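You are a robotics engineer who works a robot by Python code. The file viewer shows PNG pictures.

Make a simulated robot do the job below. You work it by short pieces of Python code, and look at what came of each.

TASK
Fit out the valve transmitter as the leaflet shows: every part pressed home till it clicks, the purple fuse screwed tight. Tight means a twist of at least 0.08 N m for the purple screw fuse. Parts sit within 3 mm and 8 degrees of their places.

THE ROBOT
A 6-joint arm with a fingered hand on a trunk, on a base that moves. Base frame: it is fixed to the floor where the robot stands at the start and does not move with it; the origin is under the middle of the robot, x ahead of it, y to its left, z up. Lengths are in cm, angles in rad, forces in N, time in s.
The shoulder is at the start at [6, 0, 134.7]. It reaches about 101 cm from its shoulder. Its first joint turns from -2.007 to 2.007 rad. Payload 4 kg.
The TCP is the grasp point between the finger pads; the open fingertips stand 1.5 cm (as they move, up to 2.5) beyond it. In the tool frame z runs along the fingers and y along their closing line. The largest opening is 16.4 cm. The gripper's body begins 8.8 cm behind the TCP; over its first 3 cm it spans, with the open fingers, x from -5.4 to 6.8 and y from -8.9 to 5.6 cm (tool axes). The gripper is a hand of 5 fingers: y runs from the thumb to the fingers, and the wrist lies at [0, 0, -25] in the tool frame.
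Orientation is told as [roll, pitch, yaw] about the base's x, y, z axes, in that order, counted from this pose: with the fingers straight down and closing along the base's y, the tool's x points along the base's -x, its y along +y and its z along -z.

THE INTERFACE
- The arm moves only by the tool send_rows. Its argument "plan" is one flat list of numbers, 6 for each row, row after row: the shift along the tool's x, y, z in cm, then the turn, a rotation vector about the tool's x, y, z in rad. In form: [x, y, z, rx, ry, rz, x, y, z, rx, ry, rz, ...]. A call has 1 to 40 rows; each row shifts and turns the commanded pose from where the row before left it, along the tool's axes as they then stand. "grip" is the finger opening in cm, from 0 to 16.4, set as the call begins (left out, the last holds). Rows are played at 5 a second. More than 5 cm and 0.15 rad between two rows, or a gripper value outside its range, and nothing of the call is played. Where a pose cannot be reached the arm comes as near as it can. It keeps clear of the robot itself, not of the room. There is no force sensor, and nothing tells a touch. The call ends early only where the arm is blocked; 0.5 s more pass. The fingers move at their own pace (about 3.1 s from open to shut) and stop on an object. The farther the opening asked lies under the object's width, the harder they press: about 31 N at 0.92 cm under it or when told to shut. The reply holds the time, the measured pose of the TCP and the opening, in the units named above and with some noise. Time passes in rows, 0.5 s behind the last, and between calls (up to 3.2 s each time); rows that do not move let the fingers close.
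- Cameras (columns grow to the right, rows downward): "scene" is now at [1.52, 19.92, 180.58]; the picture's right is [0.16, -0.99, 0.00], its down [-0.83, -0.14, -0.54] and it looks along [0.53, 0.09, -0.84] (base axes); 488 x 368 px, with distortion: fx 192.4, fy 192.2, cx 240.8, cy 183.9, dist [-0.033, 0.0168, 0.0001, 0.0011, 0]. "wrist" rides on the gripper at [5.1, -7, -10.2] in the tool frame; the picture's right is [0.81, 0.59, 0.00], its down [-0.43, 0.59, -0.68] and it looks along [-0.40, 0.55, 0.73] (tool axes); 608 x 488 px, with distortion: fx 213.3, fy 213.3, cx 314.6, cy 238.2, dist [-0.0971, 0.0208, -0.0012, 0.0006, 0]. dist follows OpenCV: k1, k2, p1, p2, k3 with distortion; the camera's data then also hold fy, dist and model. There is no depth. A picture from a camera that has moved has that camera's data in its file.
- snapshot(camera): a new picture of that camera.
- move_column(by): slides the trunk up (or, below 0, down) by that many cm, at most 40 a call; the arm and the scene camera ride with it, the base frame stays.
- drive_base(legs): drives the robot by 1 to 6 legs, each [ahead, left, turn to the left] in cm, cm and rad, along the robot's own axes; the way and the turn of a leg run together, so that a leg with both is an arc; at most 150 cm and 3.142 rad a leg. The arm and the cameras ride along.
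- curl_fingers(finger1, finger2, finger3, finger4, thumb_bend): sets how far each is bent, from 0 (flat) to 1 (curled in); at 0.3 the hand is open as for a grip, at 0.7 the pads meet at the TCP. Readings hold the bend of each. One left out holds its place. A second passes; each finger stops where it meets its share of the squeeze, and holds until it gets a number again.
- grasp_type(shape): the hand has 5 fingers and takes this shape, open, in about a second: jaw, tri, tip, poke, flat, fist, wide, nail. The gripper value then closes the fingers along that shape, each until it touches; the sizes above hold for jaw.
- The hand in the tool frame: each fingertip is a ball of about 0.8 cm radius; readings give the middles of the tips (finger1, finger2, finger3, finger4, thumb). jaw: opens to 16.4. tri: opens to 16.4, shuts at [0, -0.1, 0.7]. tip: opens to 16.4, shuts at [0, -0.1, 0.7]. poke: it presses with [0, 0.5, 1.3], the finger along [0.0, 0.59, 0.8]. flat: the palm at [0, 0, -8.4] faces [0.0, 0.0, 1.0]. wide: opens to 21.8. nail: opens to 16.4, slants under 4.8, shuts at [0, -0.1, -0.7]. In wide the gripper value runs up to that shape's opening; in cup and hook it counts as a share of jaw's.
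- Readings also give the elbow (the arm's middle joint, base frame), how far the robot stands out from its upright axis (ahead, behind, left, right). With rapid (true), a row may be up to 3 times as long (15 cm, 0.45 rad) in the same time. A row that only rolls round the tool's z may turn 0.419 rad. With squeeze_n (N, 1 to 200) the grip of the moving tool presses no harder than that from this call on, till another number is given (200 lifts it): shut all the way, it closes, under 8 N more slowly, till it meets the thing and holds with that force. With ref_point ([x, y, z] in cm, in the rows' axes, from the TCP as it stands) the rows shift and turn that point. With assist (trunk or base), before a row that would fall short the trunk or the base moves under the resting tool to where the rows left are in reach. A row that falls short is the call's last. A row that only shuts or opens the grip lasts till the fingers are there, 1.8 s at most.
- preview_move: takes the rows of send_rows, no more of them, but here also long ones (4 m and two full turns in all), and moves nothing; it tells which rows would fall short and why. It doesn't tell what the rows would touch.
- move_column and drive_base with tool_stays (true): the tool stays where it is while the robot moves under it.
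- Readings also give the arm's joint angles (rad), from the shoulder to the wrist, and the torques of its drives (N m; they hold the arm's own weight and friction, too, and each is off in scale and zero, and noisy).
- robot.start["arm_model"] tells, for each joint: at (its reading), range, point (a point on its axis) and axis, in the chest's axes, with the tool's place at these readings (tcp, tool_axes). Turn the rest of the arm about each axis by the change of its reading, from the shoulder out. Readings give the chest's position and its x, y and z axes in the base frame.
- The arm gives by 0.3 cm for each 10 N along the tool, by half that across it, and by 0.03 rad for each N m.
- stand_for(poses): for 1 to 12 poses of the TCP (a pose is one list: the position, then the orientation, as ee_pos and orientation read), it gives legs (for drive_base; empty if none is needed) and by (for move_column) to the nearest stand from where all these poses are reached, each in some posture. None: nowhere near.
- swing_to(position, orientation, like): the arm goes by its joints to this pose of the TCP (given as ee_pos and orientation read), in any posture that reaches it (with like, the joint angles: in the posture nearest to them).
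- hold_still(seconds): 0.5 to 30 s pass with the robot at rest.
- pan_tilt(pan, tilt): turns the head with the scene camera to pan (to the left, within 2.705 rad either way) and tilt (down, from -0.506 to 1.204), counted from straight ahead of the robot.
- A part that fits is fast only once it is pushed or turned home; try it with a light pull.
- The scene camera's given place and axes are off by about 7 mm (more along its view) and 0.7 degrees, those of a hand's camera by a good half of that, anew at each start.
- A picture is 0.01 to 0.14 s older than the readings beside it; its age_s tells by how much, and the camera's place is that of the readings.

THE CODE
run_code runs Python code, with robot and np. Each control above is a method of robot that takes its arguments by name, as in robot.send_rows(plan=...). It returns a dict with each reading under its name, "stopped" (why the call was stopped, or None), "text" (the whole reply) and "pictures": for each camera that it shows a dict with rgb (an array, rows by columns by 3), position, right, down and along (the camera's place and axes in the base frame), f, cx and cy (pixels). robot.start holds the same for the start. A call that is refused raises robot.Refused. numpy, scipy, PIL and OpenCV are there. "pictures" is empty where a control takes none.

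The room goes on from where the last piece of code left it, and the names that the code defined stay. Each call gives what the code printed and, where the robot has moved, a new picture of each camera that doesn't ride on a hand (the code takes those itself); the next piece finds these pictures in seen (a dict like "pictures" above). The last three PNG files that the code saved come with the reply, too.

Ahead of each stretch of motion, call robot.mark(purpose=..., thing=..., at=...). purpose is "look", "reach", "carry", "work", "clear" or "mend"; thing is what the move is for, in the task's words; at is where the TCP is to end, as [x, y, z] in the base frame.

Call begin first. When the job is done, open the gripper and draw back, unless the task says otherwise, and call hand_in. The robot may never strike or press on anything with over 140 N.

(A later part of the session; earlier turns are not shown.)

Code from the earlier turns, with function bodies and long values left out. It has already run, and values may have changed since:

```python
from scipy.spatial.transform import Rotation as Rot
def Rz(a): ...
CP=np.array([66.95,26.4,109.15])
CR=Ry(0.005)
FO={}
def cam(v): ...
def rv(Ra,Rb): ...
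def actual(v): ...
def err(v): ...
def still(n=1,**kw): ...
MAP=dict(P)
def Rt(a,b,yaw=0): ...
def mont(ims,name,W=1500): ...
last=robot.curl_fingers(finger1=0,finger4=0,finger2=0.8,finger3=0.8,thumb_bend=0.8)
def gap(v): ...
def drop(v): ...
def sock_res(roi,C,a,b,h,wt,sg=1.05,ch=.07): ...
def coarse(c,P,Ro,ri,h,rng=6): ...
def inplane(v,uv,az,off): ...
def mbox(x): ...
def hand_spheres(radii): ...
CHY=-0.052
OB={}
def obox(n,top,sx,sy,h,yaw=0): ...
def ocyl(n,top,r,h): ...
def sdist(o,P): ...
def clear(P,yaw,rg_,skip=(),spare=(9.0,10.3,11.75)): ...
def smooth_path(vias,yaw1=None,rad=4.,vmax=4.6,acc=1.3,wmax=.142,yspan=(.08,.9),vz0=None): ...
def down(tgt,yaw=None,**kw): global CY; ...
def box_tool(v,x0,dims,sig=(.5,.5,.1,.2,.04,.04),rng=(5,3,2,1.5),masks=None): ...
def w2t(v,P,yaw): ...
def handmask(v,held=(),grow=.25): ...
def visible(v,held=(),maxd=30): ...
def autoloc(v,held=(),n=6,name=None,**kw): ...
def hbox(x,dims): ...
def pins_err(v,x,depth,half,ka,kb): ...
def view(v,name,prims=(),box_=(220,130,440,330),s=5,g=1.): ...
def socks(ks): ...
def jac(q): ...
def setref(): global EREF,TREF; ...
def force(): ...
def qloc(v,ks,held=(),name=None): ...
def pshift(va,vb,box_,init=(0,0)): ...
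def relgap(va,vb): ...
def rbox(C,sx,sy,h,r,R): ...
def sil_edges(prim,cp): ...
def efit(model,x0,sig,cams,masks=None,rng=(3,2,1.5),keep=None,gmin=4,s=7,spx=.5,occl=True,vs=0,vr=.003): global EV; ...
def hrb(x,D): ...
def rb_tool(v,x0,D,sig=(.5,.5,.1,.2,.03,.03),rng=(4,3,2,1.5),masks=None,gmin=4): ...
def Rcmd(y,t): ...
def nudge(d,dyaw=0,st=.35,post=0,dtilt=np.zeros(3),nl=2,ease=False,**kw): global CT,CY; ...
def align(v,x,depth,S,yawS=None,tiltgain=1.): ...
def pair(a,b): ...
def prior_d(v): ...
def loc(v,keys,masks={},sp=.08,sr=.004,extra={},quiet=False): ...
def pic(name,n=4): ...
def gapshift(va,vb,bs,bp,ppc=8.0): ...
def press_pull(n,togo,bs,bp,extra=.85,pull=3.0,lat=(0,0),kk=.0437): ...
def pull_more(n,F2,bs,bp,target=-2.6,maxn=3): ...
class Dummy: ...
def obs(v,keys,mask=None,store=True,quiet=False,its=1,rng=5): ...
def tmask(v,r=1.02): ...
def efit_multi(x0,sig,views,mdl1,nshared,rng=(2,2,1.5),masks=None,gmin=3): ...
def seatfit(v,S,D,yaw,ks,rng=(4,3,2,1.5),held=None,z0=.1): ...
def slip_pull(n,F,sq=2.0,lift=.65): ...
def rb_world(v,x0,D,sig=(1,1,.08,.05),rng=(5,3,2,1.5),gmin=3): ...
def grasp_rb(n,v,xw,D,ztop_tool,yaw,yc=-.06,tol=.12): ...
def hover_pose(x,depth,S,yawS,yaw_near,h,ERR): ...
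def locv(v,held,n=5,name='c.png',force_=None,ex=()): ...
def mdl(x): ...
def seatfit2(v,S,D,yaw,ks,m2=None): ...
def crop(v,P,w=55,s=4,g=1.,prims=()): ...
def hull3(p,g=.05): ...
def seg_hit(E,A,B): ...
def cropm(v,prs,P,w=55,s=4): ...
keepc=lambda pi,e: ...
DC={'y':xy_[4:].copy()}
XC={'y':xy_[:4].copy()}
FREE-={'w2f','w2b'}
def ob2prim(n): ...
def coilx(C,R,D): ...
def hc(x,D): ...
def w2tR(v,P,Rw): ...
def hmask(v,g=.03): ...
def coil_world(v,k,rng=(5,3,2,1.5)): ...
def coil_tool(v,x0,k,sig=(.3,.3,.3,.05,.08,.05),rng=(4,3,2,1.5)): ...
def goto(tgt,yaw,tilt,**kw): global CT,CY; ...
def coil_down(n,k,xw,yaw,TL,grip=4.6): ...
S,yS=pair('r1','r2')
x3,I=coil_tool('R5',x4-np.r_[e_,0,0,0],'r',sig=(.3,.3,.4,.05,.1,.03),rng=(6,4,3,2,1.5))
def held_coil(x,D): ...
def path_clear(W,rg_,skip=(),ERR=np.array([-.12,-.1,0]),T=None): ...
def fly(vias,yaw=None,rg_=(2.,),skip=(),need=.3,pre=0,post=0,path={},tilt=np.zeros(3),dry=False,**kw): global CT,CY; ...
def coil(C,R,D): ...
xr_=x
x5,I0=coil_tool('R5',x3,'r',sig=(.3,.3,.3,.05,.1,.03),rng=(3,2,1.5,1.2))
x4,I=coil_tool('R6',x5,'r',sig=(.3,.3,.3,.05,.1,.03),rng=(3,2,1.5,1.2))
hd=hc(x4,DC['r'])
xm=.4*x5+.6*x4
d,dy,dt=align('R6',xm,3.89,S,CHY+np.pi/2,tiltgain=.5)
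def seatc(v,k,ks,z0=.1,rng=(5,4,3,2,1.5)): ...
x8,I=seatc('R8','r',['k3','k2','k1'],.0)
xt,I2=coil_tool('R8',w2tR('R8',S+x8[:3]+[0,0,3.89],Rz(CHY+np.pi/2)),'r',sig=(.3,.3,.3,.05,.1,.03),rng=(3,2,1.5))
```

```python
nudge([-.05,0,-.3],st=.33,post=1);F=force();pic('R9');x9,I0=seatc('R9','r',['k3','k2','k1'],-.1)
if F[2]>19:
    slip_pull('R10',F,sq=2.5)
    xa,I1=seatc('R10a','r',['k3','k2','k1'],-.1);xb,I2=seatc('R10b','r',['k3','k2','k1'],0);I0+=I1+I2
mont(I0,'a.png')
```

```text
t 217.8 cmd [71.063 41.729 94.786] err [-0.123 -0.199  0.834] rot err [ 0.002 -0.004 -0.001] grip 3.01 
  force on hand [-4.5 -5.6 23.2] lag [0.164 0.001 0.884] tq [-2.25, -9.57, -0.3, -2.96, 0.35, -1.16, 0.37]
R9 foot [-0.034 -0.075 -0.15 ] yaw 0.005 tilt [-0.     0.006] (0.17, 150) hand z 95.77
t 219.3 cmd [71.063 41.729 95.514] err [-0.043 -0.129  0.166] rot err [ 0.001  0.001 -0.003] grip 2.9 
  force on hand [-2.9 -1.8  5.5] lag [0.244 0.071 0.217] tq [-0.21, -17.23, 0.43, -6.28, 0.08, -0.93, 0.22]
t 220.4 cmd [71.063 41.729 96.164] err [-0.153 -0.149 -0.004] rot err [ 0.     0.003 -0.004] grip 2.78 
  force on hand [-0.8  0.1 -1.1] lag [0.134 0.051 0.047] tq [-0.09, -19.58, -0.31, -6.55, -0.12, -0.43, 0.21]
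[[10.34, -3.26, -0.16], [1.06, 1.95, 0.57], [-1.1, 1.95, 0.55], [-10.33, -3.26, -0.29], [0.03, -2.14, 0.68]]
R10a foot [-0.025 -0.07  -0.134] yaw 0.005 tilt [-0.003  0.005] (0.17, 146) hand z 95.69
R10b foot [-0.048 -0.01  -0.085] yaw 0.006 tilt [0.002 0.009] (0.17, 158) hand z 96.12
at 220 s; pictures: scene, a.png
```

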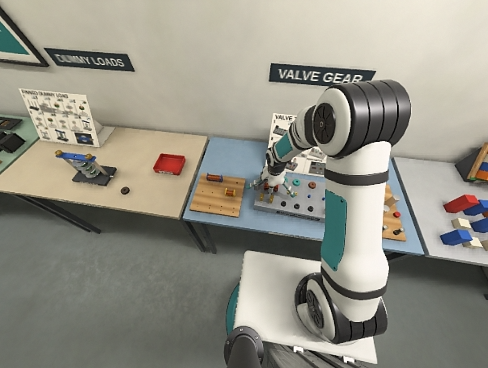

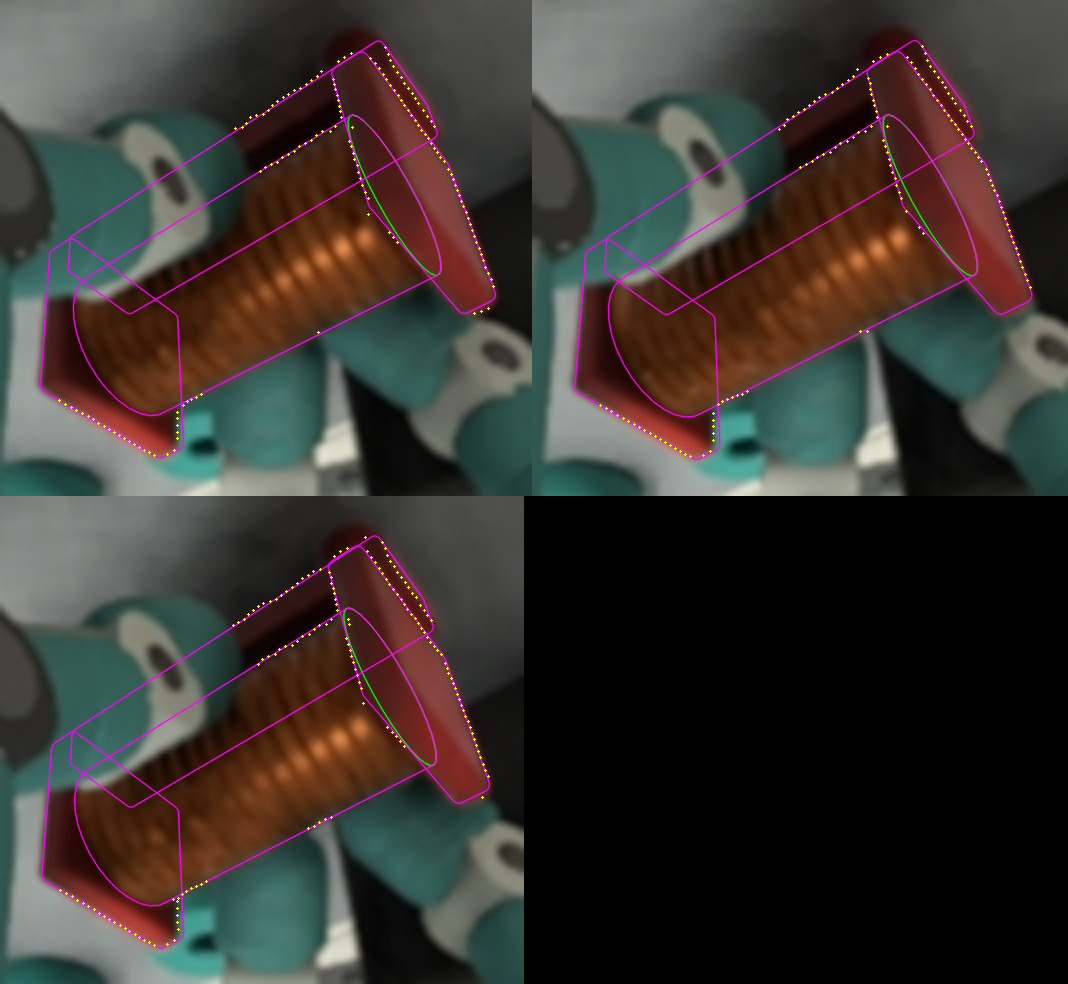

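```python
HELD=None;FREE-={'r1','r2'};S,_=pair('r1','r2');obox('p_r',S+[0,0,3.8],2.9,6.4,3.8,CHY)
print(clear(CP+[-.15,-.15,0],CR,(2.3,2.65),skip=['p_r']))
AXT=np.array([0,-.08,.85])
for tl in(0,.05,.1):
    k='y';S,yS=pair('y1','y2');R=Rcmd(-np.pi/2,[0,-tl,0]);P=XC[k][:3]-[0,0,1.5]-R@AXT;a=clear(P,R,(2.34,3.1),skip=[k+'coil','lboard'])
    R=Rz(CHY)@R;P=S+[0,0,2.3]-R@[0,-.06,.65];print(tl,a,clear(P,R,(2.34,)),clear(P+[0,0,.3],R,(2.75,)))
TL=np.array([0,-.05,0]);Rg=Rcmd(-np.pi/2,TL);Pg=XC['y'][:3]-[0,0,1.5]-Rg@AXT
vias=[CP+[-.2,0,4.2],[68,54,100.3],Pg+[0,-.5,6.5],Pg+[0,0,4.0]]
fly(vias,-np.pi/2,rg_=(2.65,),skip=['p_r'],tilt=TL,dry=True);fly(vias,-np.pi/2,rg_=(2.65,),tilt=TL,dry=True);
```

```text
(0.5, 'trafo')
0 (0.66, 'chassis') (0.22, 'p_r') (0.24, 'p_r')
0.05 (0.66, 'chassis') (0.29, 'p_r') (0.3, 'p_r')
0.1 (0.66, 'chassis') (0.32, 'p_r') (0.32, 'p_r')
rows 10 clearance (0.78, 'trafo', 0)
rows 10 clearance (-0.09, 'p_r', 0)
at 220 s; pictures: none, as the robot has not moved
```

```python
robot.mark(purpose='clear',thing='red coil',at=[float(a) for a in CP+[0,0,4.2]])
still(1,grip=3.7,squeeze_n=200);pic('R11')
robot.mark(purpose='reach',thing='yellow coil',at=[float(a) for a in Pg])
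fly(vias,-np.pi/2,rg_=(2.65,),skip=['p_r'],tilt=TL)
XC['y'][2]=91.17;pic('Y1');xw,I=coil_world('Y1','y');x_,I2=seatc('R11','r',['k3','k2','k1'],-.1);mont(I+I2,'a.png')
```

```text
t 221.9 cmd [71.063 41.729 96.164] err [-0.313 -0.089  0.046] rot err [ 0.001  0.002 -0.002] grip 3.55 
rows 10 clearance (0.78, 'trafo', 0)
t 224.3 cmd [67.293 60.932 94.582] err [ 0.017 -0.182  0.078] rot err [-0.002  0.002  0.001] grip 3.49 
Y1 world [67.297 60.88  91.046  0.012] (0.21, 159)
R11 foot [-0.058 -0.041 -0.137] yaw 0.006 tilt [0.003 0.01 ] (0.21, 167) hand z 96.2
at 224 s; pictures: scene, a.png
```

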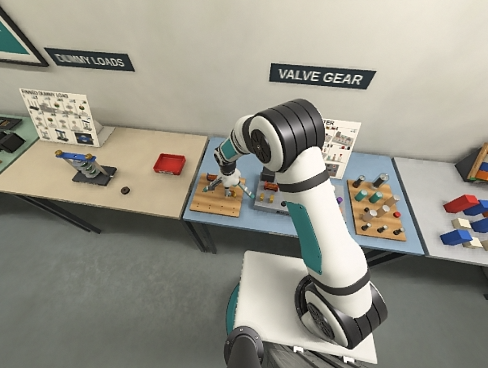

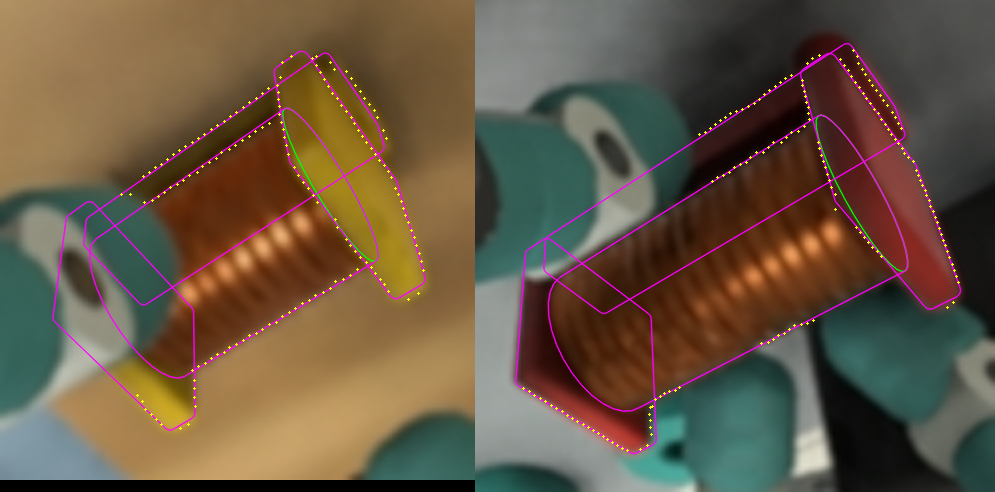

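```python
def coil_down(n,k,xw,yaw,TL,grip=4.6):
    v=n+'1';R=Rcmd(yaw,TL);tgt=np.r_[xw[:2],xw[2]*.6+91.17*.4-1.46]-R@AXT;p,Ra=actual(v);ye=rv(Ra,CR)[2]
    goto(tgt-err(v)*[1,1,.5]+[0.03,0,.05],yaw-ye,TL,grip=grip);pic(n+'2')
    x2,I=coil_tool(n+'2',w2tR(n+'2',xw[:3],Rz(xw[3]+np.pi/2)),k,sig=(.4,.4,.2,.03,.01,.01));ax=x2[:3]-Rt(x2[4],x2[5],x2[3])[:,2]*1.46;print('drum axis in tool',ax,last['fingertips']);return x2,ax,I
x2,ax,I=coil_down('Y','y',xw,-np.pi/2+.008,TL)
vs_=['F2','G1','G2','P1','Y1','Y2'];ms=[hmask(v) for v in vs_]
x,e,I2=efit3(lambda x:coil(x[:3],Rz(x[3]),x[4:]),np.r_[67.27,60.9,91.17,.008,DC['y']],[.4,.4,.15,.03,.2,.1,.1,.05,.1,.1,.1,.2,.1,.04],[cam(v) for v in vs_],masks=ms,rng=(4,3,2,1.5,1.2),keep=keepc,vs=.15,s=5)
print(x,e);DC['y']=x[4:]
x2,I3=coil_tool('Y2',x2,'y',sig=(.4,.4,.2,.03,.01,.01));ax=x2[:3]-Rt(x2[4],x2[5],x2[3])[:,2]*DC['y'][8];print(ax);mont(I+I3,'a.png')
```

```text
t 225.7 cmd [67.391 61.075 90.499] err [-0.151 -0.255  0.061] rot err [-0.006  0.003 -0.   ] grip 4.37 
Y2 in hand [-0.094  0.037 -0.413  0.     0.049  0.009] (0.21, 186)
drum axis in tool [-0.081 -0.035  1.045] [[11.14, -3.62, -0.91], [1.78, 2.49, 0.68], [-1.83, 2.48, 0.68], [-10.98, -3.55, -0.74], [0.08, -3.11, 0.66]]
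[67.259 60.914 91.188  0.008  4.715  2.896  3.063  0.559  1.295  1.754  0.847  5.164  1.531  0.122] (0.2, 1225)
Y2 in hand [-0.017 -0.045 -0.593 -0.001  0.045  0.008] (0.16, 190)
[-0.005 -0.114  0.937]
at 226 s; pictures: scene, a.png
```

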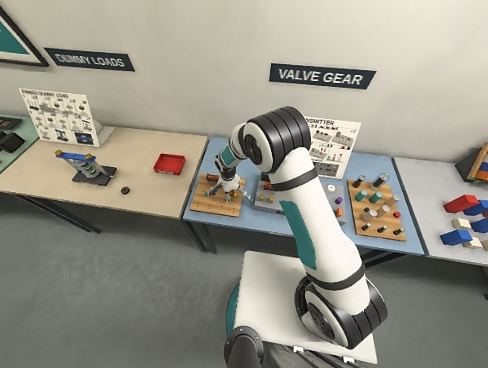

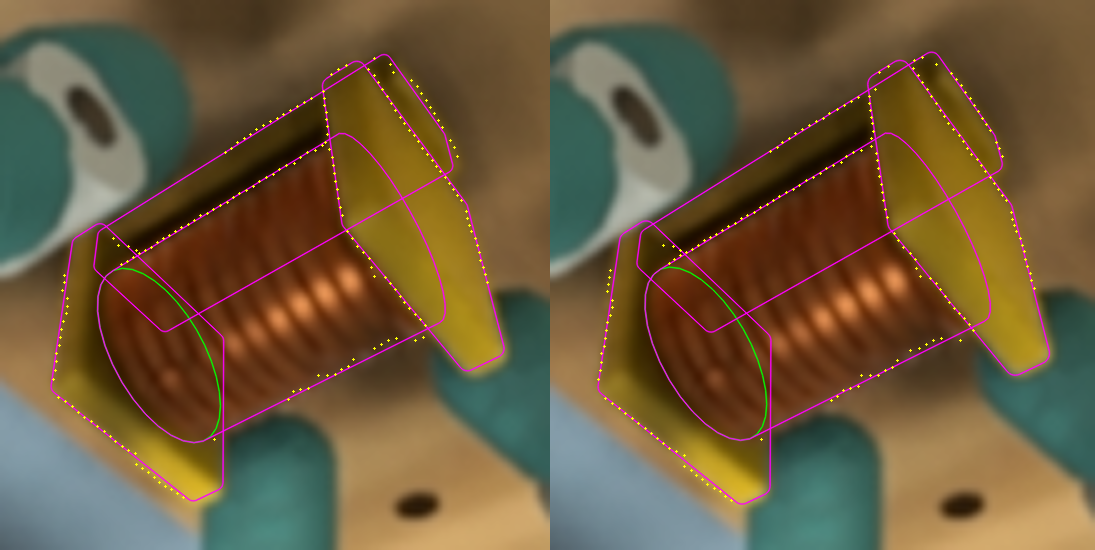

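```python
r=still(2,grip=0,squeeze_n=200);print(r['fingertips']);pic('Y3')
x3,I=coil_tool('Y3',x2,'y',sig=(.3,.3,.4,.05,.1,.03),rng=(6,4,3,2,1.5));mont(I,'a.png');print(x3[:3]-Rt(x3[4],x3[5],x3[3])[:,2]*1.51)
S,yS=pair('y1','y2');del OB['ycoil'];HELD=held_coil(x3,DC['y']);HY=DC['y'][2]+DC['y'][6]
t0,yw,tl=hover_pose(x3,HY,S,CHY+np.pi/2,-np.pi/2+CHY,0,np.zeros(3));print([clear(t0,Rcmd(yw,tl),(r_,)) for r_ in(2.3,2.7)])
tgt,yw,tl=hover_pose(x3,HY,S,CHY+np.pi/2,-np.pi/2+CHY,1.6,np.array([-.2,-.2,0]));print(tgt,yw,tl)
vias=[CP+[0,0,8],[67.8,52,102],tgt+[-1,7,4.6],tgt+[0,0,3],tgt]
W=fly(vias,yw,rg_=(2.3,),skip=['lboard'],tilt=tl,dry=True)
```

```text
t 227.4 cmd [67.391 61.075 90.499] err [-0.201 -0.255  0.041] rot err [-0.005  0.005  0.001] grip 2.48 
[[10.09, -3.2, -0.12], [0.85, 1.61, 0.52], [-0.79, 1.56, 0.6], [-9.93, -3.27, 0.13], [-0.08, -1.89, 0.59]]
Y3 in hand [ 0.031 -0.292 -1.094  0.012 -0.026  0.012] (0.13, 124)
[ 0.049 -0.253  0.415]
[(-0.12, 'p_r'), (-0.12, 'p_r')]
[70.76  31.076 97.322] -1.634585242330806 [-0.007  0.023  0.   ]
rows 13 clearance (-0.04, 'p_r', 12)
at 227 s; pictures: scene, a.png
```

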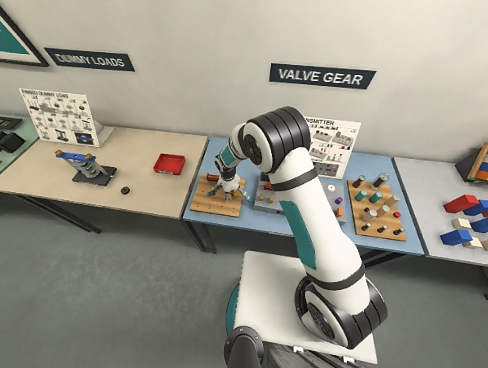

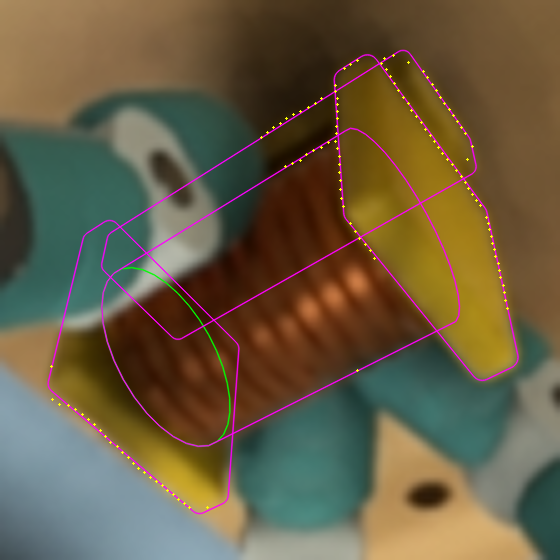

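```python
def obcoil(n,S,D):
    ey=Rz(CHY)[:,1];OB.pop(n,None)
    obox(n,S+[0,0,3.6],2.62,D[0],3.6,CHY)
    for s_,nm in((1,'a'),(-1,'b')): obox(n+nm,S+[0,0,3.8]+s_*ey*(D[0]-.57)/2,2.9,.58,3.05,CHY)
Sr,_=pair('r1','r2');obcoil('p_r',Sr+[-.04,0,0],DC['r'])
print([clear(t0+[0,0,dz],Rcmd(yw,tl),(2.3,),spare=(sp,)) for sp in(9.3,9.9,10.6,11.75) for dz in(0,1.6)])
W=fly(vias,yw,rg_=(2.3,),skip=['lboard'],tilt=tl,dry=True)
```

```text
[(0.08, 'p_r'), (0.25, 'p_r'), (0.23, 'p_r'), (0.47, 'p_r'), (0.44, 'p_r'), (0.86, 'p_r'), (0.88, 'p_r'), (1.6, 'p_r')]
rows 13 clearance (0.08, 'p_r', 12)
at 227 s; pictures: none, as the robot has not moved
```

```python
robot.mark(purpose='carry',thing='yellow coil',at=[float(a) for a in tgt])
fly(vias,yw,rg_=(2.3,),skip=['lboard'],tilt=tl,need=.05)
pic('Y4');setref();x4,I=coil_tool('Y4',x3,'y',sig=(.3,.3,.3,.05,.1,.03));mont(I,'a.png')
hd=hc(x4,DC['y']);print(visible('Y4',hd,maxd=26));ks=locv('Y4',hd,n=4)
for x_ in(x3,x4): d,dy,dt=align('Y4',x_,HY,S,CHY+np.pi/2)
view('Y4','b.png',socks([k for k in FREE if k[0] in 'ybk']+['t1']),(60,40,520,360),3);
```

```text
rows 13 clearance (0.08, 'p_r', 12)
t 230.5 cmd [70.76  31.076 97.322] err [-0.07  -0.026 -0.012] rot err [-0.003  0.002 -0.002] grip 2.48 
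Y4 in hand [ 0.024 -0.423 -1.06   0.011 -0.051  0.012] (0.12, 120)
['k3', 'k2', 't2', 'k1']
loc Y4 ['k3', 'k2', 't2', 'k1'] [-0.003  0.001 -0.001] [ 0.054 -0.043 -0.031] prior [ 0.01  -0.009 -0.01 ] res px [ 0.2 -0.1 -0.2  0.  -0.3 -0.   0.2  0.1]
to go [-0.121 -0.086 -1.661] dyaw 0.002 dtilt [ 0.002 -0.     0.   ]
to go [-0.016 -0.086 -1.64 ] dyaw 0.0026 dtilt [ 0.003  0.025 -0.   ]
at 230 s; pictures: scene, a.png, c.png, b.png
```

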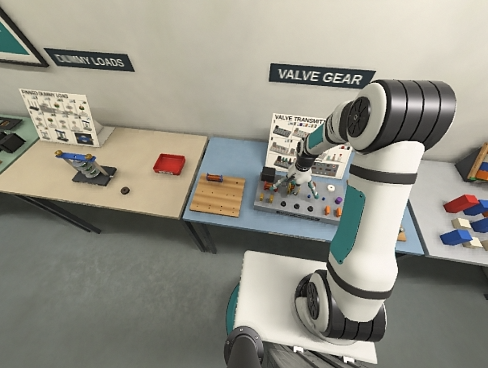

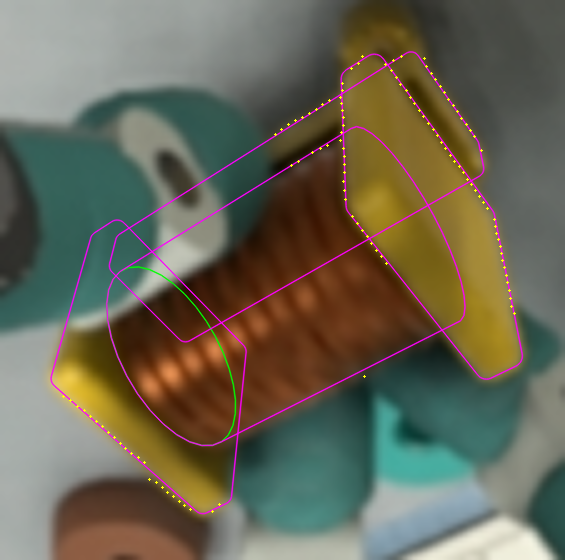

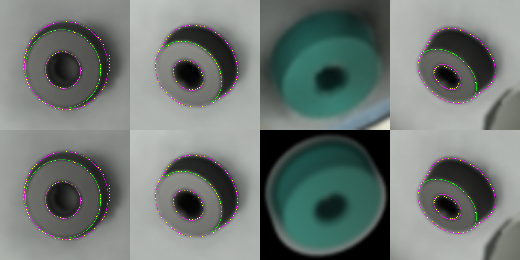

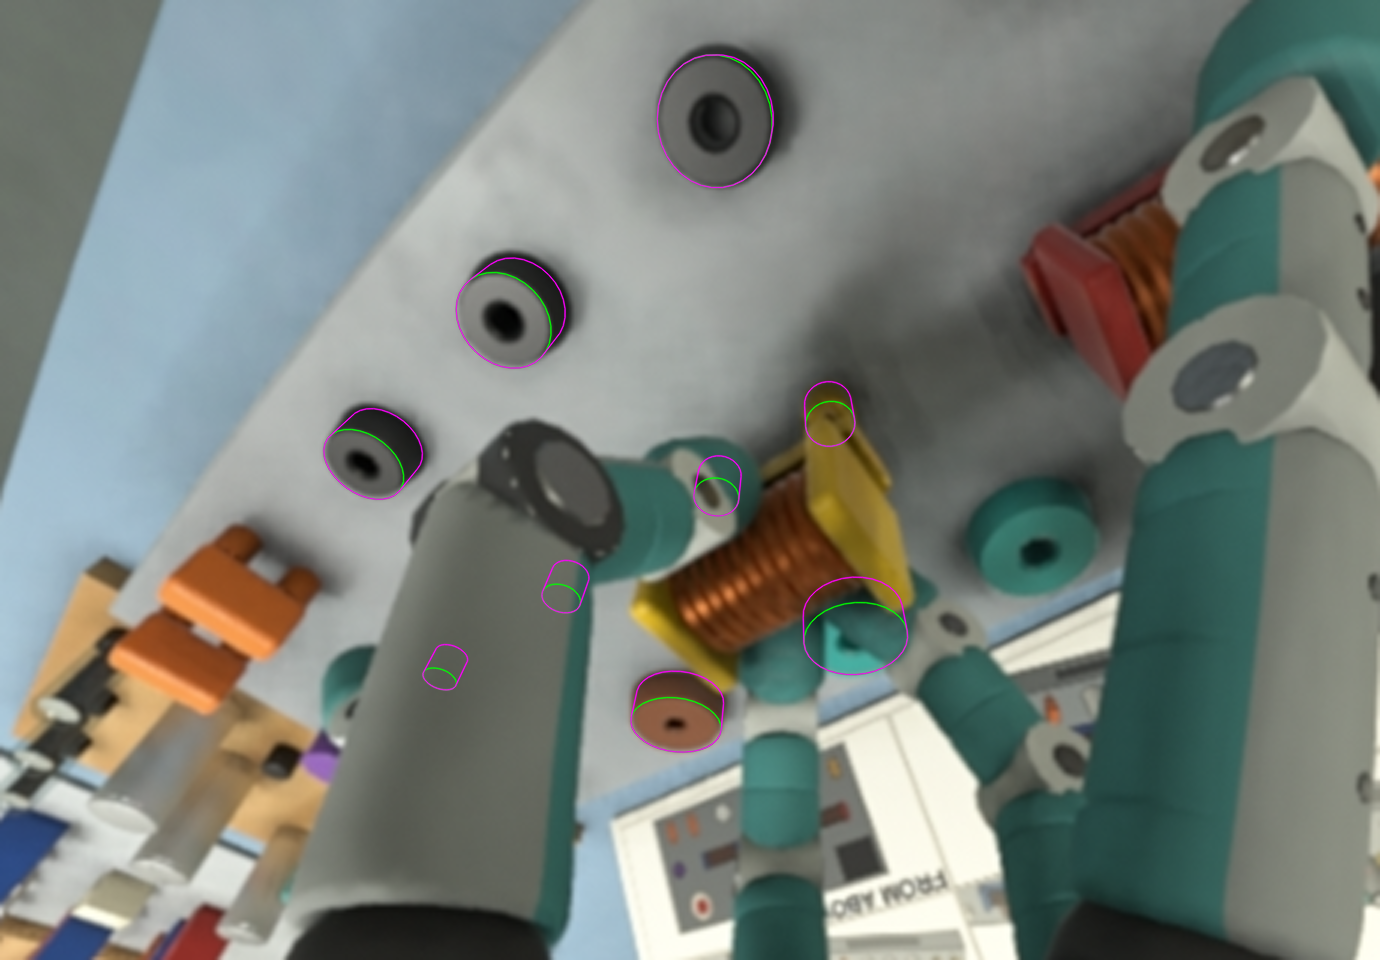

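```python
d,dy,dt=align('Y4',x4,HY,S,CHY+np.pi/2,tiltgain=.4);KS=['k3','k2','k1','t2']
robot.mark(purpose='work',thing='yellow coil',at=[float(a) for a in CP+d])
nudge(d+[0,0,.15],dy,dtilt=dt,ease=True);F=force();pic('Y5');x7,I=seatc('Y5','y',KS,.2);mont(I,'a.png');print(last['fingertips'])
```

```text
to go [-0.059 -0.08  -1.635] dyaw 0.0026 dtilt [ 0.001  0.01  -0.   ]
t 231.9 cmd [70.701 30.996 95.837] err [ 0.009 -0.096 -0.027] rot err [ 0.004  0.006 -0.003] grip 2.49 
  force on hand [-0.4  0.2 -0.3] lag [ 0.079 -0.07  -0.015] tq [-0.03, -18.62, -0.45, -6.03, 0.02, -0.1, 0.21]
Y5 foot [0.002 0.009 0.122] yaw 0.012 tilt [ 0.003 -0.004] (0.13, 124) hand z 95.89
[[9.98, -3.18, -0.02], [1.03, 1.53, 0.44], [-0.93, 1.56, 0.64], [-9.89, -3.21, 0.05], [0.04, -1.94, 0.59]]
at 232 s; pictures: scene, a.png
```

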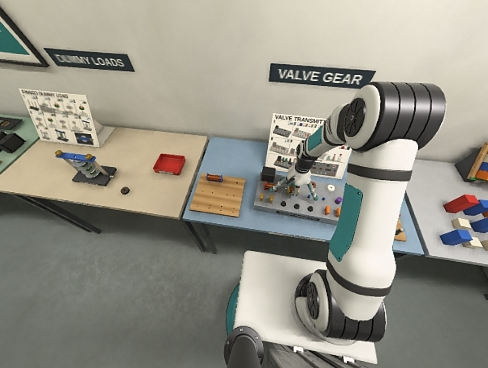

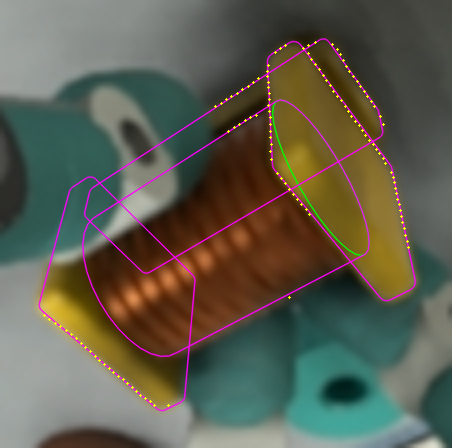

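```python
nudge([-.05,0,-1.35],st=.34,post=1);F=force();pic('Y6');print(last['fingertips'])
x8,I=seatc('Y6','y',KS,.0);xt,I2=coil_tool('Y6',w2tR('Y6',S+x8[:3]+[0,0,HY],Rz(CHY+np.pi/2)),'y',sig=(.3,.3,.3,.05,.1,.03),rng=(3,2,1.5));mont(I+I2,'a.png')
```

```text
t 233.4 cmd [70.651 30.996 94.487] err [-0.151 -0.036  0.013] rot err [ 0.002  0.001 -0.004] grip 2.41 
  force on hand [-1.4 -0.8 -0.9] lag [-0.081 -0.01   0.025] tq [-1.02, -19.77, -0.36, -6.44, 0.09, -0.41, 0.29]
[[9.98, -3.18, -0.02], [0.65, 1.23, 0.24], [-0.46, 1.18, 0.31], [-9.89, -3.21, 0.05], [0.03, -1.56, 0.3]]
Y6 foot [-0.019  0.008 -0.048] yaw 0.01 tilt [-0.003 -0.009] (0.13, 108) hand z 94.45
Y6 in hand [ 0.002 -0.404 -2.313  0.022 -0.045  0.009] (0.14, 106)
at 233 s; pictures: scene, a.png
```

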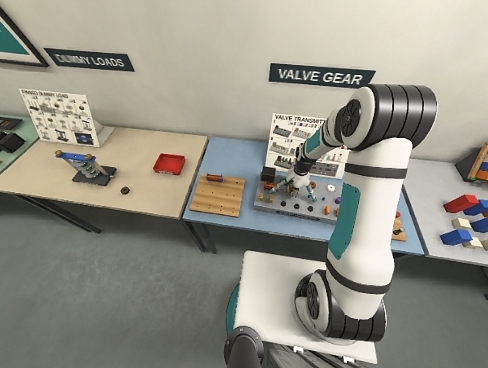

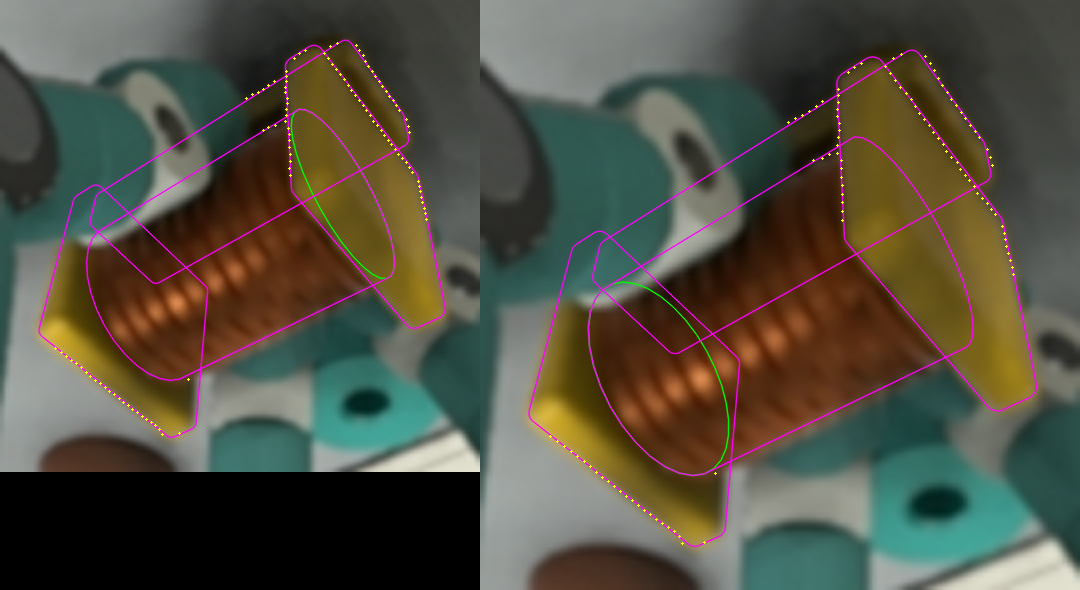

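```python
robot.mark(purpose='mend',thing='yellow coil',at=[float(a) for a in CP+[0,0,2.1]])
ax=xt[:3]-Rt(xt[4],xt[5],xt[3])[:,2]*1.53;e_=ax-[0,-.28,1.3];print(ax,e_)
still(1,grip=3.9);nudge(CR@e_,st=.7,ease=True);pic('Y7');setref()
x8,I=seatc('Y7','y',KS,.0)
r=still(2,grip=0,squeeze_n=200);print(r['fingertips']);F=force();pic('Y8');x8,I2=seatc('Y8','y',KS,.0);mont(I+I2,'a.png')
print(w2tR('Y8',S+x8[:3]+[0,0,HY-1.53],Rz(CHY+np.pi/2)))
```

```text
[ 0.016 -0.335 -0.785] [ 0.016 -0.055 -2.085]
t 234.9 cmd [70.651 30.996 94.487] err [-0.141 -0.046  0.053] rot err [-0.001  0.002 -0.002] grip 3.92 
t 236.1 cmd [70.666 31.027 96.572] err [-0.106 -0.007 -0.082] rot err [-0.001  0.002 -0.002] grip 3.95 
Y7 foot [-0.022  0.037  0.009] yaw 0.012 tilt [0.003 0.002] (0.18, 162) hand z 96.59
t 237.4 cmd [70.666 31.027 96.572] err [-0.156 -0.067 -0.012] rot err [ 0.001  0.006 -0.002] grip 2.34 
[[10.86, -3.58, -0.72], [0.75, 1.54, 0.61], [-0.77, 1.51, 0.48], [-10.93, -3.52, -0.7], [0.05, -1.95, 0.6]]
  force on hand [-1.1  0.4 -0.4] lag [-0.05 -0.06  0.07] tq [0.01, -18.7, 0.36, -6.37, -0.02, -0.2, 0.26]
Y8 foot [-0.017  0.026 -0.017] yaw 0.013 tilt [ 0.004 -0.001] (0.11, 122) hand z 96.57
[-0.029 -0.292  1.305  0.013 -0.039  0.006]
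at 237 s; pictures: scene, a.png
```

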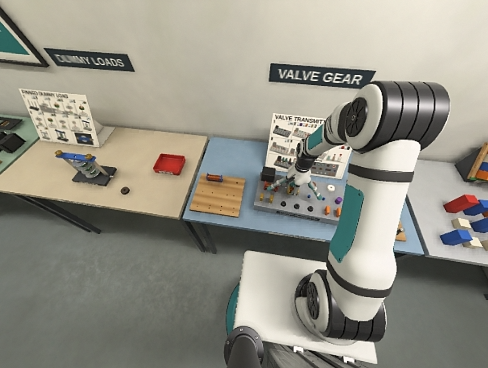

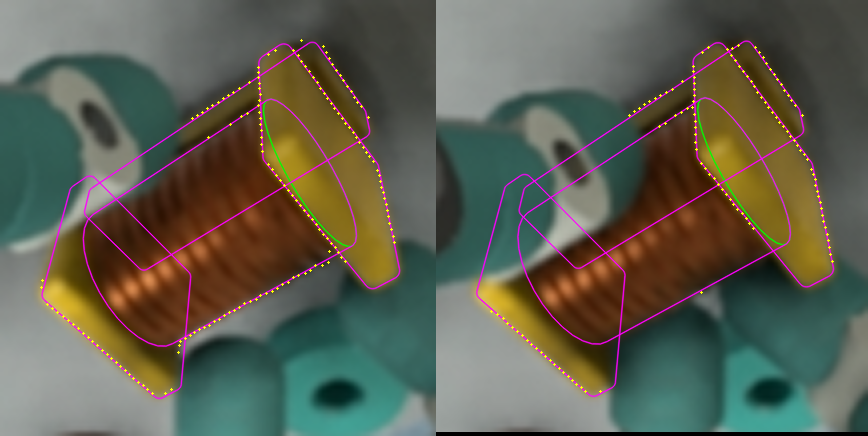

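```python
robot.mark(purpose='work',thing='yellow coil',at=[float(a) for a in CP+[0,0,-1.2]])
nudge([0,0,-1.2],st=.3,post=1);F=force();pic('Y9');print(last['fingertips'])
x8,I=seatc('Y9','y',KS,.0);mont(I,'a.png');print(w2tR('Y9',S+x8[:3]+[0,0,HY-1.53],Rz(CHY+np.pi/2)))
```

```text
t 238.9 cmd [70.666 31.027 95.372] err [-0.136  0.023  1.158] rot err [ 0.002  0.003 -0.004] grip 2.44 
  force on hand [-5.2  2.6 25. ] lag [-0.03  0.03  1.24] tq [1.9, -7.95, -0.49, -2.62, -0.29, -1.4, 0.19]
[[8.99, -2.93, 0.55], [0.75, 1.51, 0.42], [-0.66, 1.52, 0.38], [-9.02, -2.97, 0.49], [0.05, -1.95, 0.6]]
Y9 foot [-0.013  0.036 -0.005] yaw 0.014 tilt [ 0.002 -0.005] (0.12, 125) hand z 96.44
[-0.043 -0.275  1.16   0.011 -0.035  0.006]
at 239 s; pictures: scene, a.png
```

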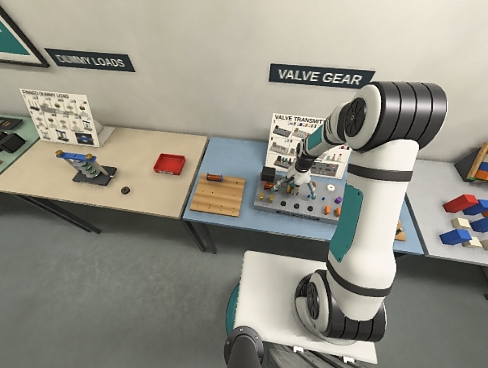

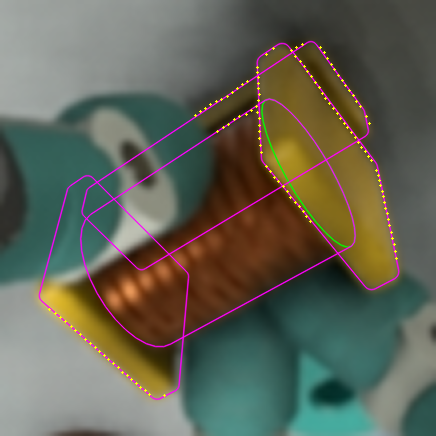

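```python
nudge([0,0,.5],st=.25,post=1,grip=0,squeeze_n=2.5);force();pic('Y10a');print(last['fingertips'])
xa,I1=seatc('Y10a','y',KS,0);print(w2tR('Y10a',S+xa[:3]+[0,0,HY-1.53],Rz(CHY+np.pi/2)))
nudge([0,0,.65],st=.17);force();pic('Y10b');print(last['fingertips']);xb,I2=seatc('Y10b','y',KS,0.1);mont(I1+I2,'a.png')
```

```text
t 240.0 cmd [70.666 31.027 95.872] err [-0.066 -0.017  0.618] rot err [ 0.003  0.006 -0.002] grip 2.39 
  force on hand [-3.6  0.4 14.8] lag [ 0.04 -0.01  0.7 ] tq [-0.14, -12.26, -0.22, -4.27, -0.08, -0.96, 0.32]
[[9.11, -2.84, 0.58], [0.86, 1.51, 0.63], [-0.92, 1.44, 0.54], [-9.02, -2.9, 0.57], [-0.01, -2.08, 0.79]]
Y10a foot [-0.009  0.034 -0.005] yaw 0.016 tilt [ 0.002 -0.004] (0.12, 126) hand z 96.48
[-0.045 -0.339  1.206  0.012 -0.039  0.006]
t 241.3 cmd [70.666 31.027 96.522] err [-0.126 -0.127  0.078] rot err [ 0.004  0.004 -0.007] grip 2.5 
  force on hand [0.4 1.5 0.4] lag [-0.02 -0.12  0.16] tq [-0.24, -18.2, -0.38, -5.13, -0.24, 0.15, 0.27]
[[10.49, -3.39, -0.45], [0.87, 1.59, 0.65], [-0.94, 1.63, 0.49], [-10.29, -3.45, -0.3], [-0.01, -2.08, 0.79]]
Y10b foot [-0.023  0.023 -0.018] yaw 0.015 tilt [ 0.001 -0.   ] (0.12, 131) hand z 96.59
at 241 s; pictures: scene, a.png
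```

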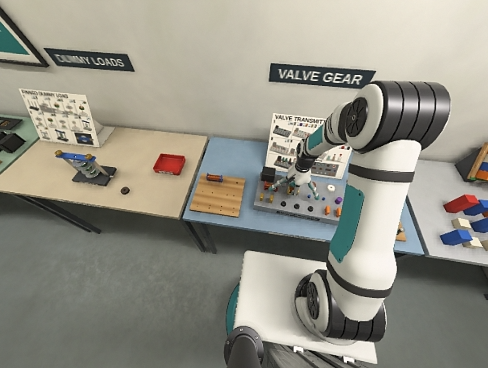

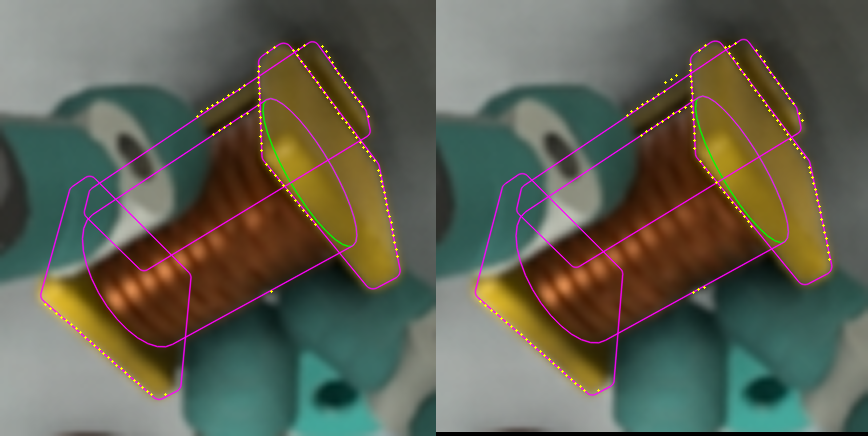

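```python
nudge([0,0,.5],st=.17,grip=0,squeeze_n=3.5);force();pic('Y11');print(last['fingertips']);xb,I2=seatc('Y11','y',KS,0.1);mont(I2,'a.png')
```

```text
t 243.0 cmd [70.666 31.027 97.022] err [-0.106 -0.047 -0.032] rot err [ 0.001  0.004 -0.007] grip 2.41 
  force on hand [ 0.1 -1.   3.4] lag [ 0.   -0.04  0.05] tq [-1.41, -16.25, -0.45, -5.12, 0.12, 0.06, 0.28]
[[9.97, -3.22, -0.08], [0.74, 1.44, 0.45], [-0.82, 1.64, 0.51], [-10.02, -3.23, -0.13], [0.01, -1.86, 0.51]]
Y11 foot [-0.023  0.028 -0.031] yaw 0.014 tilt [0.    0.002] (0.12, 129) hand z 97.06
at 243 s; pictures: scene, a.png
```

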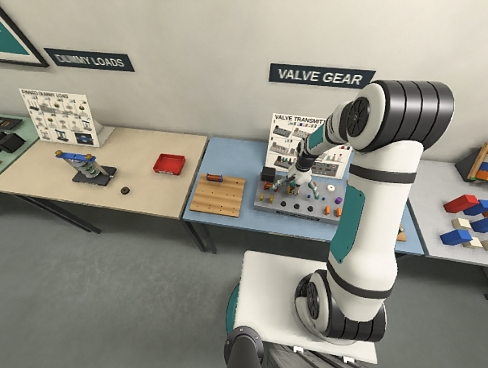

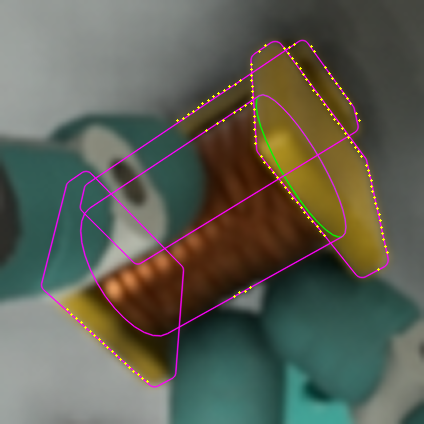

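```python
nudge([0,0,-1.3],st=.45,ease=True,grip=3.5,squeeze_n=200);setref()
still(3,grip=0,squeeze_n=2.5);force();pic('Y12a');print(last['fingertips'])
nudge([0,0,.6],st=.17);force();pic('Y12b');print(last['fingertips'])
xa,I1=seatc('Y12a','y',KS,0.1);xb,I2=seatc('Y12b','y',KS,0.2);mont(I1+I2,'a.png')
```

```text
t 244.2 cmd [70.666 31.027 95.722] err [-0.076 -0.097 -0.032] rot err [ 0.001  0.005 -0.004] grip 3.64 
t 246.0 cmd [70.666 31.027 95.722] err [-0.046 -0.107 -0.082] rot err [-0.     0.003 -0.004] grip 2.34 
  force on hand [ 0.7  0.  -2.8] lag [ 0.03 -0.01 -0.05] tq [-0.1, -19.04, 0.15, -5.46, 0.02, 0.11, 0.23]
[[10.83, -3.49, -0.59], [1.13, 1.61, 0.71], [-1.15, 1.67, 0.75], [-10.51, -3.34, -0.46], [-0.06, -2.1, 0.68]]
t 247.1 cmd [70.666 31.027 96.322] err [-0.166 -0.147 -0.222] rot err [-0.     0.003 -0.004] grip 2.18 
  force on hand [  1.6   0.6 -10. ] lag [-0.09 -0.05 -0.19] tq [0.51, -21.59, -0.3, -6.96, -0.01, 0.45, 0.32]
[[10.69, -3.5, -0.62], [1.08, 1.7, 0.91], [-1.14, 1.87, 0.66], [-10.4, -3.41, -0.37], [-0.04, -2.22, 0.66]]
Y12a foot [-0.021  0.022 -0.026] yaw 0.012 tilt [-0.    -0.005] (0.13, 125) hand z 95.58
Y12b foot [-0.013  0.027 -0.007] yaw 0.011 tilt [ 0.002 -0.007] (0.09, 131) hand z 96.0
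at 247 s; pictures: scene, a.png
```

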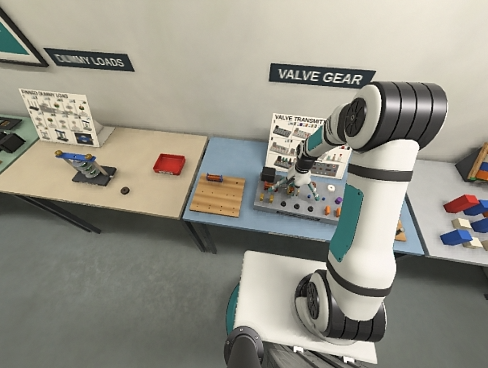

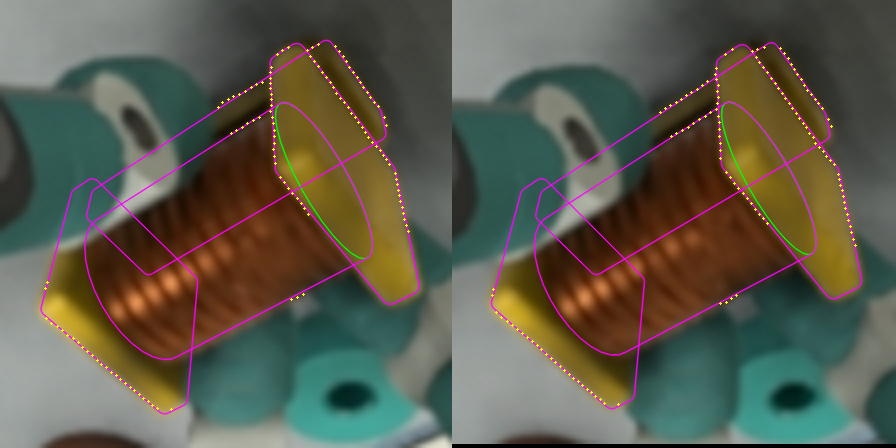

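```python
HELD=None;FREE-={'y1','y2'};S,_=pair('y1','y2');obcoil('p_y',S,DC['y'])
AXT=np.array([0,-.08,.88]);XC['b'][2]=91.15
for tl in(0,.05,.1):
    k='b';Sb,yS=pair('b1','b2');R=Rz(CHY)@Rcmd(-np.pi/2,[0,-tl,0]);P=Sb+[0,0,2.3]-R@[0,-.06,.6];print(tl,clear(P,R,(2.34,)),clear(P+[0,0,.3],R,(2.75,)))
TL=np.array([0,-.06,0]);Rg=Rcmd(-np.pi/2,TL);Pg=XC['b'][:3]-[0,0,1.46]-Rg@AXT
vias=[CP+[0,0,6],[72.5,50,102.5],Pg+[-.3,-3,8],Pg+[0,0,4.0]]
W=fly(vias,-np.pi/2,rg_=(2.7,),skip=['p_y','p_ya','p_yb'],tilt=TL,dry=True)
robot.mark(purpose='clear',thing='yellow coil',at=[float(a) for a in CP+[0,0,6]])
still(1,grip=3.9,squeeze_n=200);pic('Y13');x_,I2=seatc('Y13','y',KS,0);assert abs(x_[2])<.1
robot.mark(purpose='reach',thing='blue coil',at=[float(a) for a in Pg])
fly(vias,-np.pi/2,rg_=(2.7,),skip=['p_y','p_ya','p_yb'],tilt=TL,need=.1)
pic('B1');xw,I=coil_world('B1','b');mont(I+I2,'a.png')
```

```text
0 (0.42, 'p_yb') (0.42, 'p_yb')
0.05 (0.42, 'p_yb') (0.42, 'p_yb')
0.1 (0.4, 'p_yb') (0.4, 'p_yb')
rows 15 clearance (0.18, 'p_r', 0)
t 248.5 cmd [70.666 31.027 96.322] err [-0.046 -0.207 -0.012] rot err [-0.     0.003 -0.004] grip 3.9 
Y13 foot [-0.032  0.031 -0.013] yaw 0.011 tilt [0.001 0.001] (0.14, 149) hand z 96.26
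rows 15 clearance (0.18, 'p_r', 0)
t 251.8 cmd [75.212 70.969 94.573] err [-0.162 -0.199 -0.133] rot err [-0.005  0.002 -0.005] grip 3.84 
B1 world [75.167 70.982 91.015  0.004] (0.17, 210)
at 252 s; pictures: scene, a.png
```

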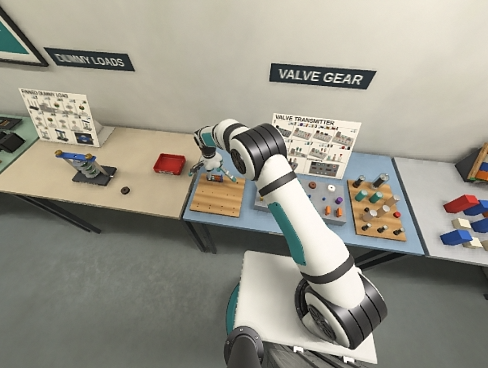

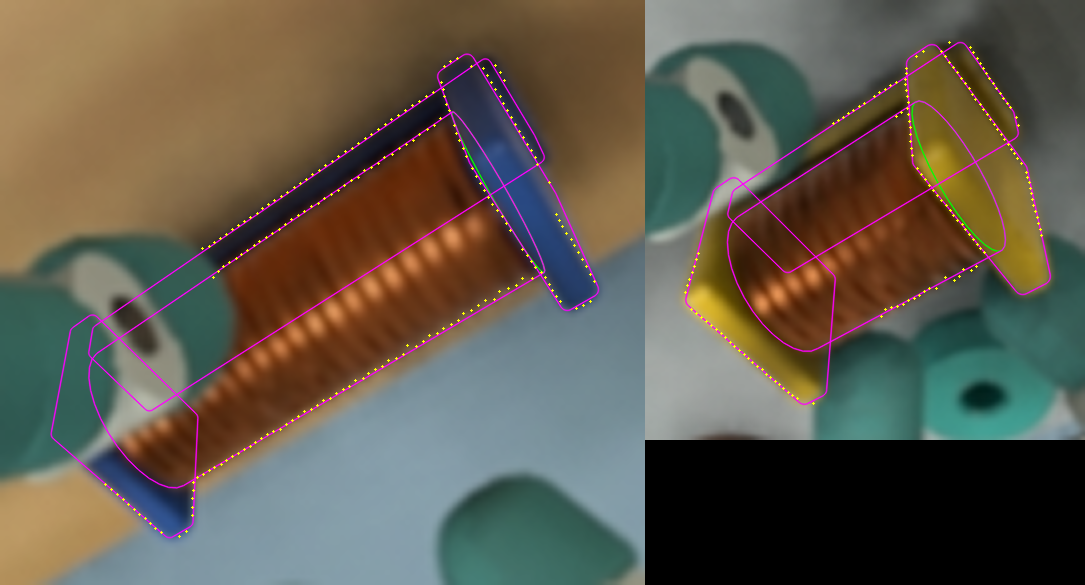

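```python
D=DC['y'].copy();D[0]+=3.15;D[7]+=3.15;DC['b']=D;XC['b'][2]=91.18
xw,I=coil_world('B1','b');xw[2]+=-.06
x2,ax,I=coil_down('B','b',xw,-np.pi/2+.004,TL)
vs_=['F1','O1','O2','B1','B2'];ms=[hmask(v) for v in vs_]
x,e,I2=efit3(lambda x:coil(x[:3],Rz(x[3]),x[4:]),np.r_[75.17,70.97,91.17,.005,DC['b']],[.4,.4,.15,.03,.1,.04,.04,.03,.04,.04,.04,.1,.04,.02],[cam(v) for v in vs_],masks=ms,rng=(4,3,2,1.5,1.2),keep=keepc,vs=.15,s=5)
print(x,e);DC['b']=x[4:]
x2,I3=coil_tool('B2',x2,'b',sig=(.4,.4,.2,.03,.01,.01));ax=x2[:3]-Rt(x2[4],x2[5],x2[3])[:,2]*DC['b'][8];print(ax);mont(I+I3,'a.png')
```

```text
B1 world [75.129 71.018 91.163  0.007] (0.18, 220)
t 253.1 cmd [75.402 71.232 90.633] err [-0.172 -0.282 -0.203] rot err [-0.006  0.004 -0.002] grip 4.43 
B2 in hand [-0.071 -0.046 -0.697 -0.001  0.046  0.011] (0.27, 262)
drum axis in tool [-0.055 -0.113  0.761] [[11.04, -3.68, -0.89], [1.8, 2.48, 0.69], [-1.81, 2.46, 0.7], [-11.24, -3.71, -0.96], [0.01, -3.13, 0.71]]
[75.175 70.971 91.171  0.004  7.935  2.907  3.042  0.59   1.314  1.742  0.826  8.266  1.502  0.128] (0.15, 761)
B2 in hand [-0.089 -0.017 -0.639 -0.001  0.05   0.008] (0.17, 256)
[-0.076 -0.092  0.862]
at 253 s; pictures: scene, a.png
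```

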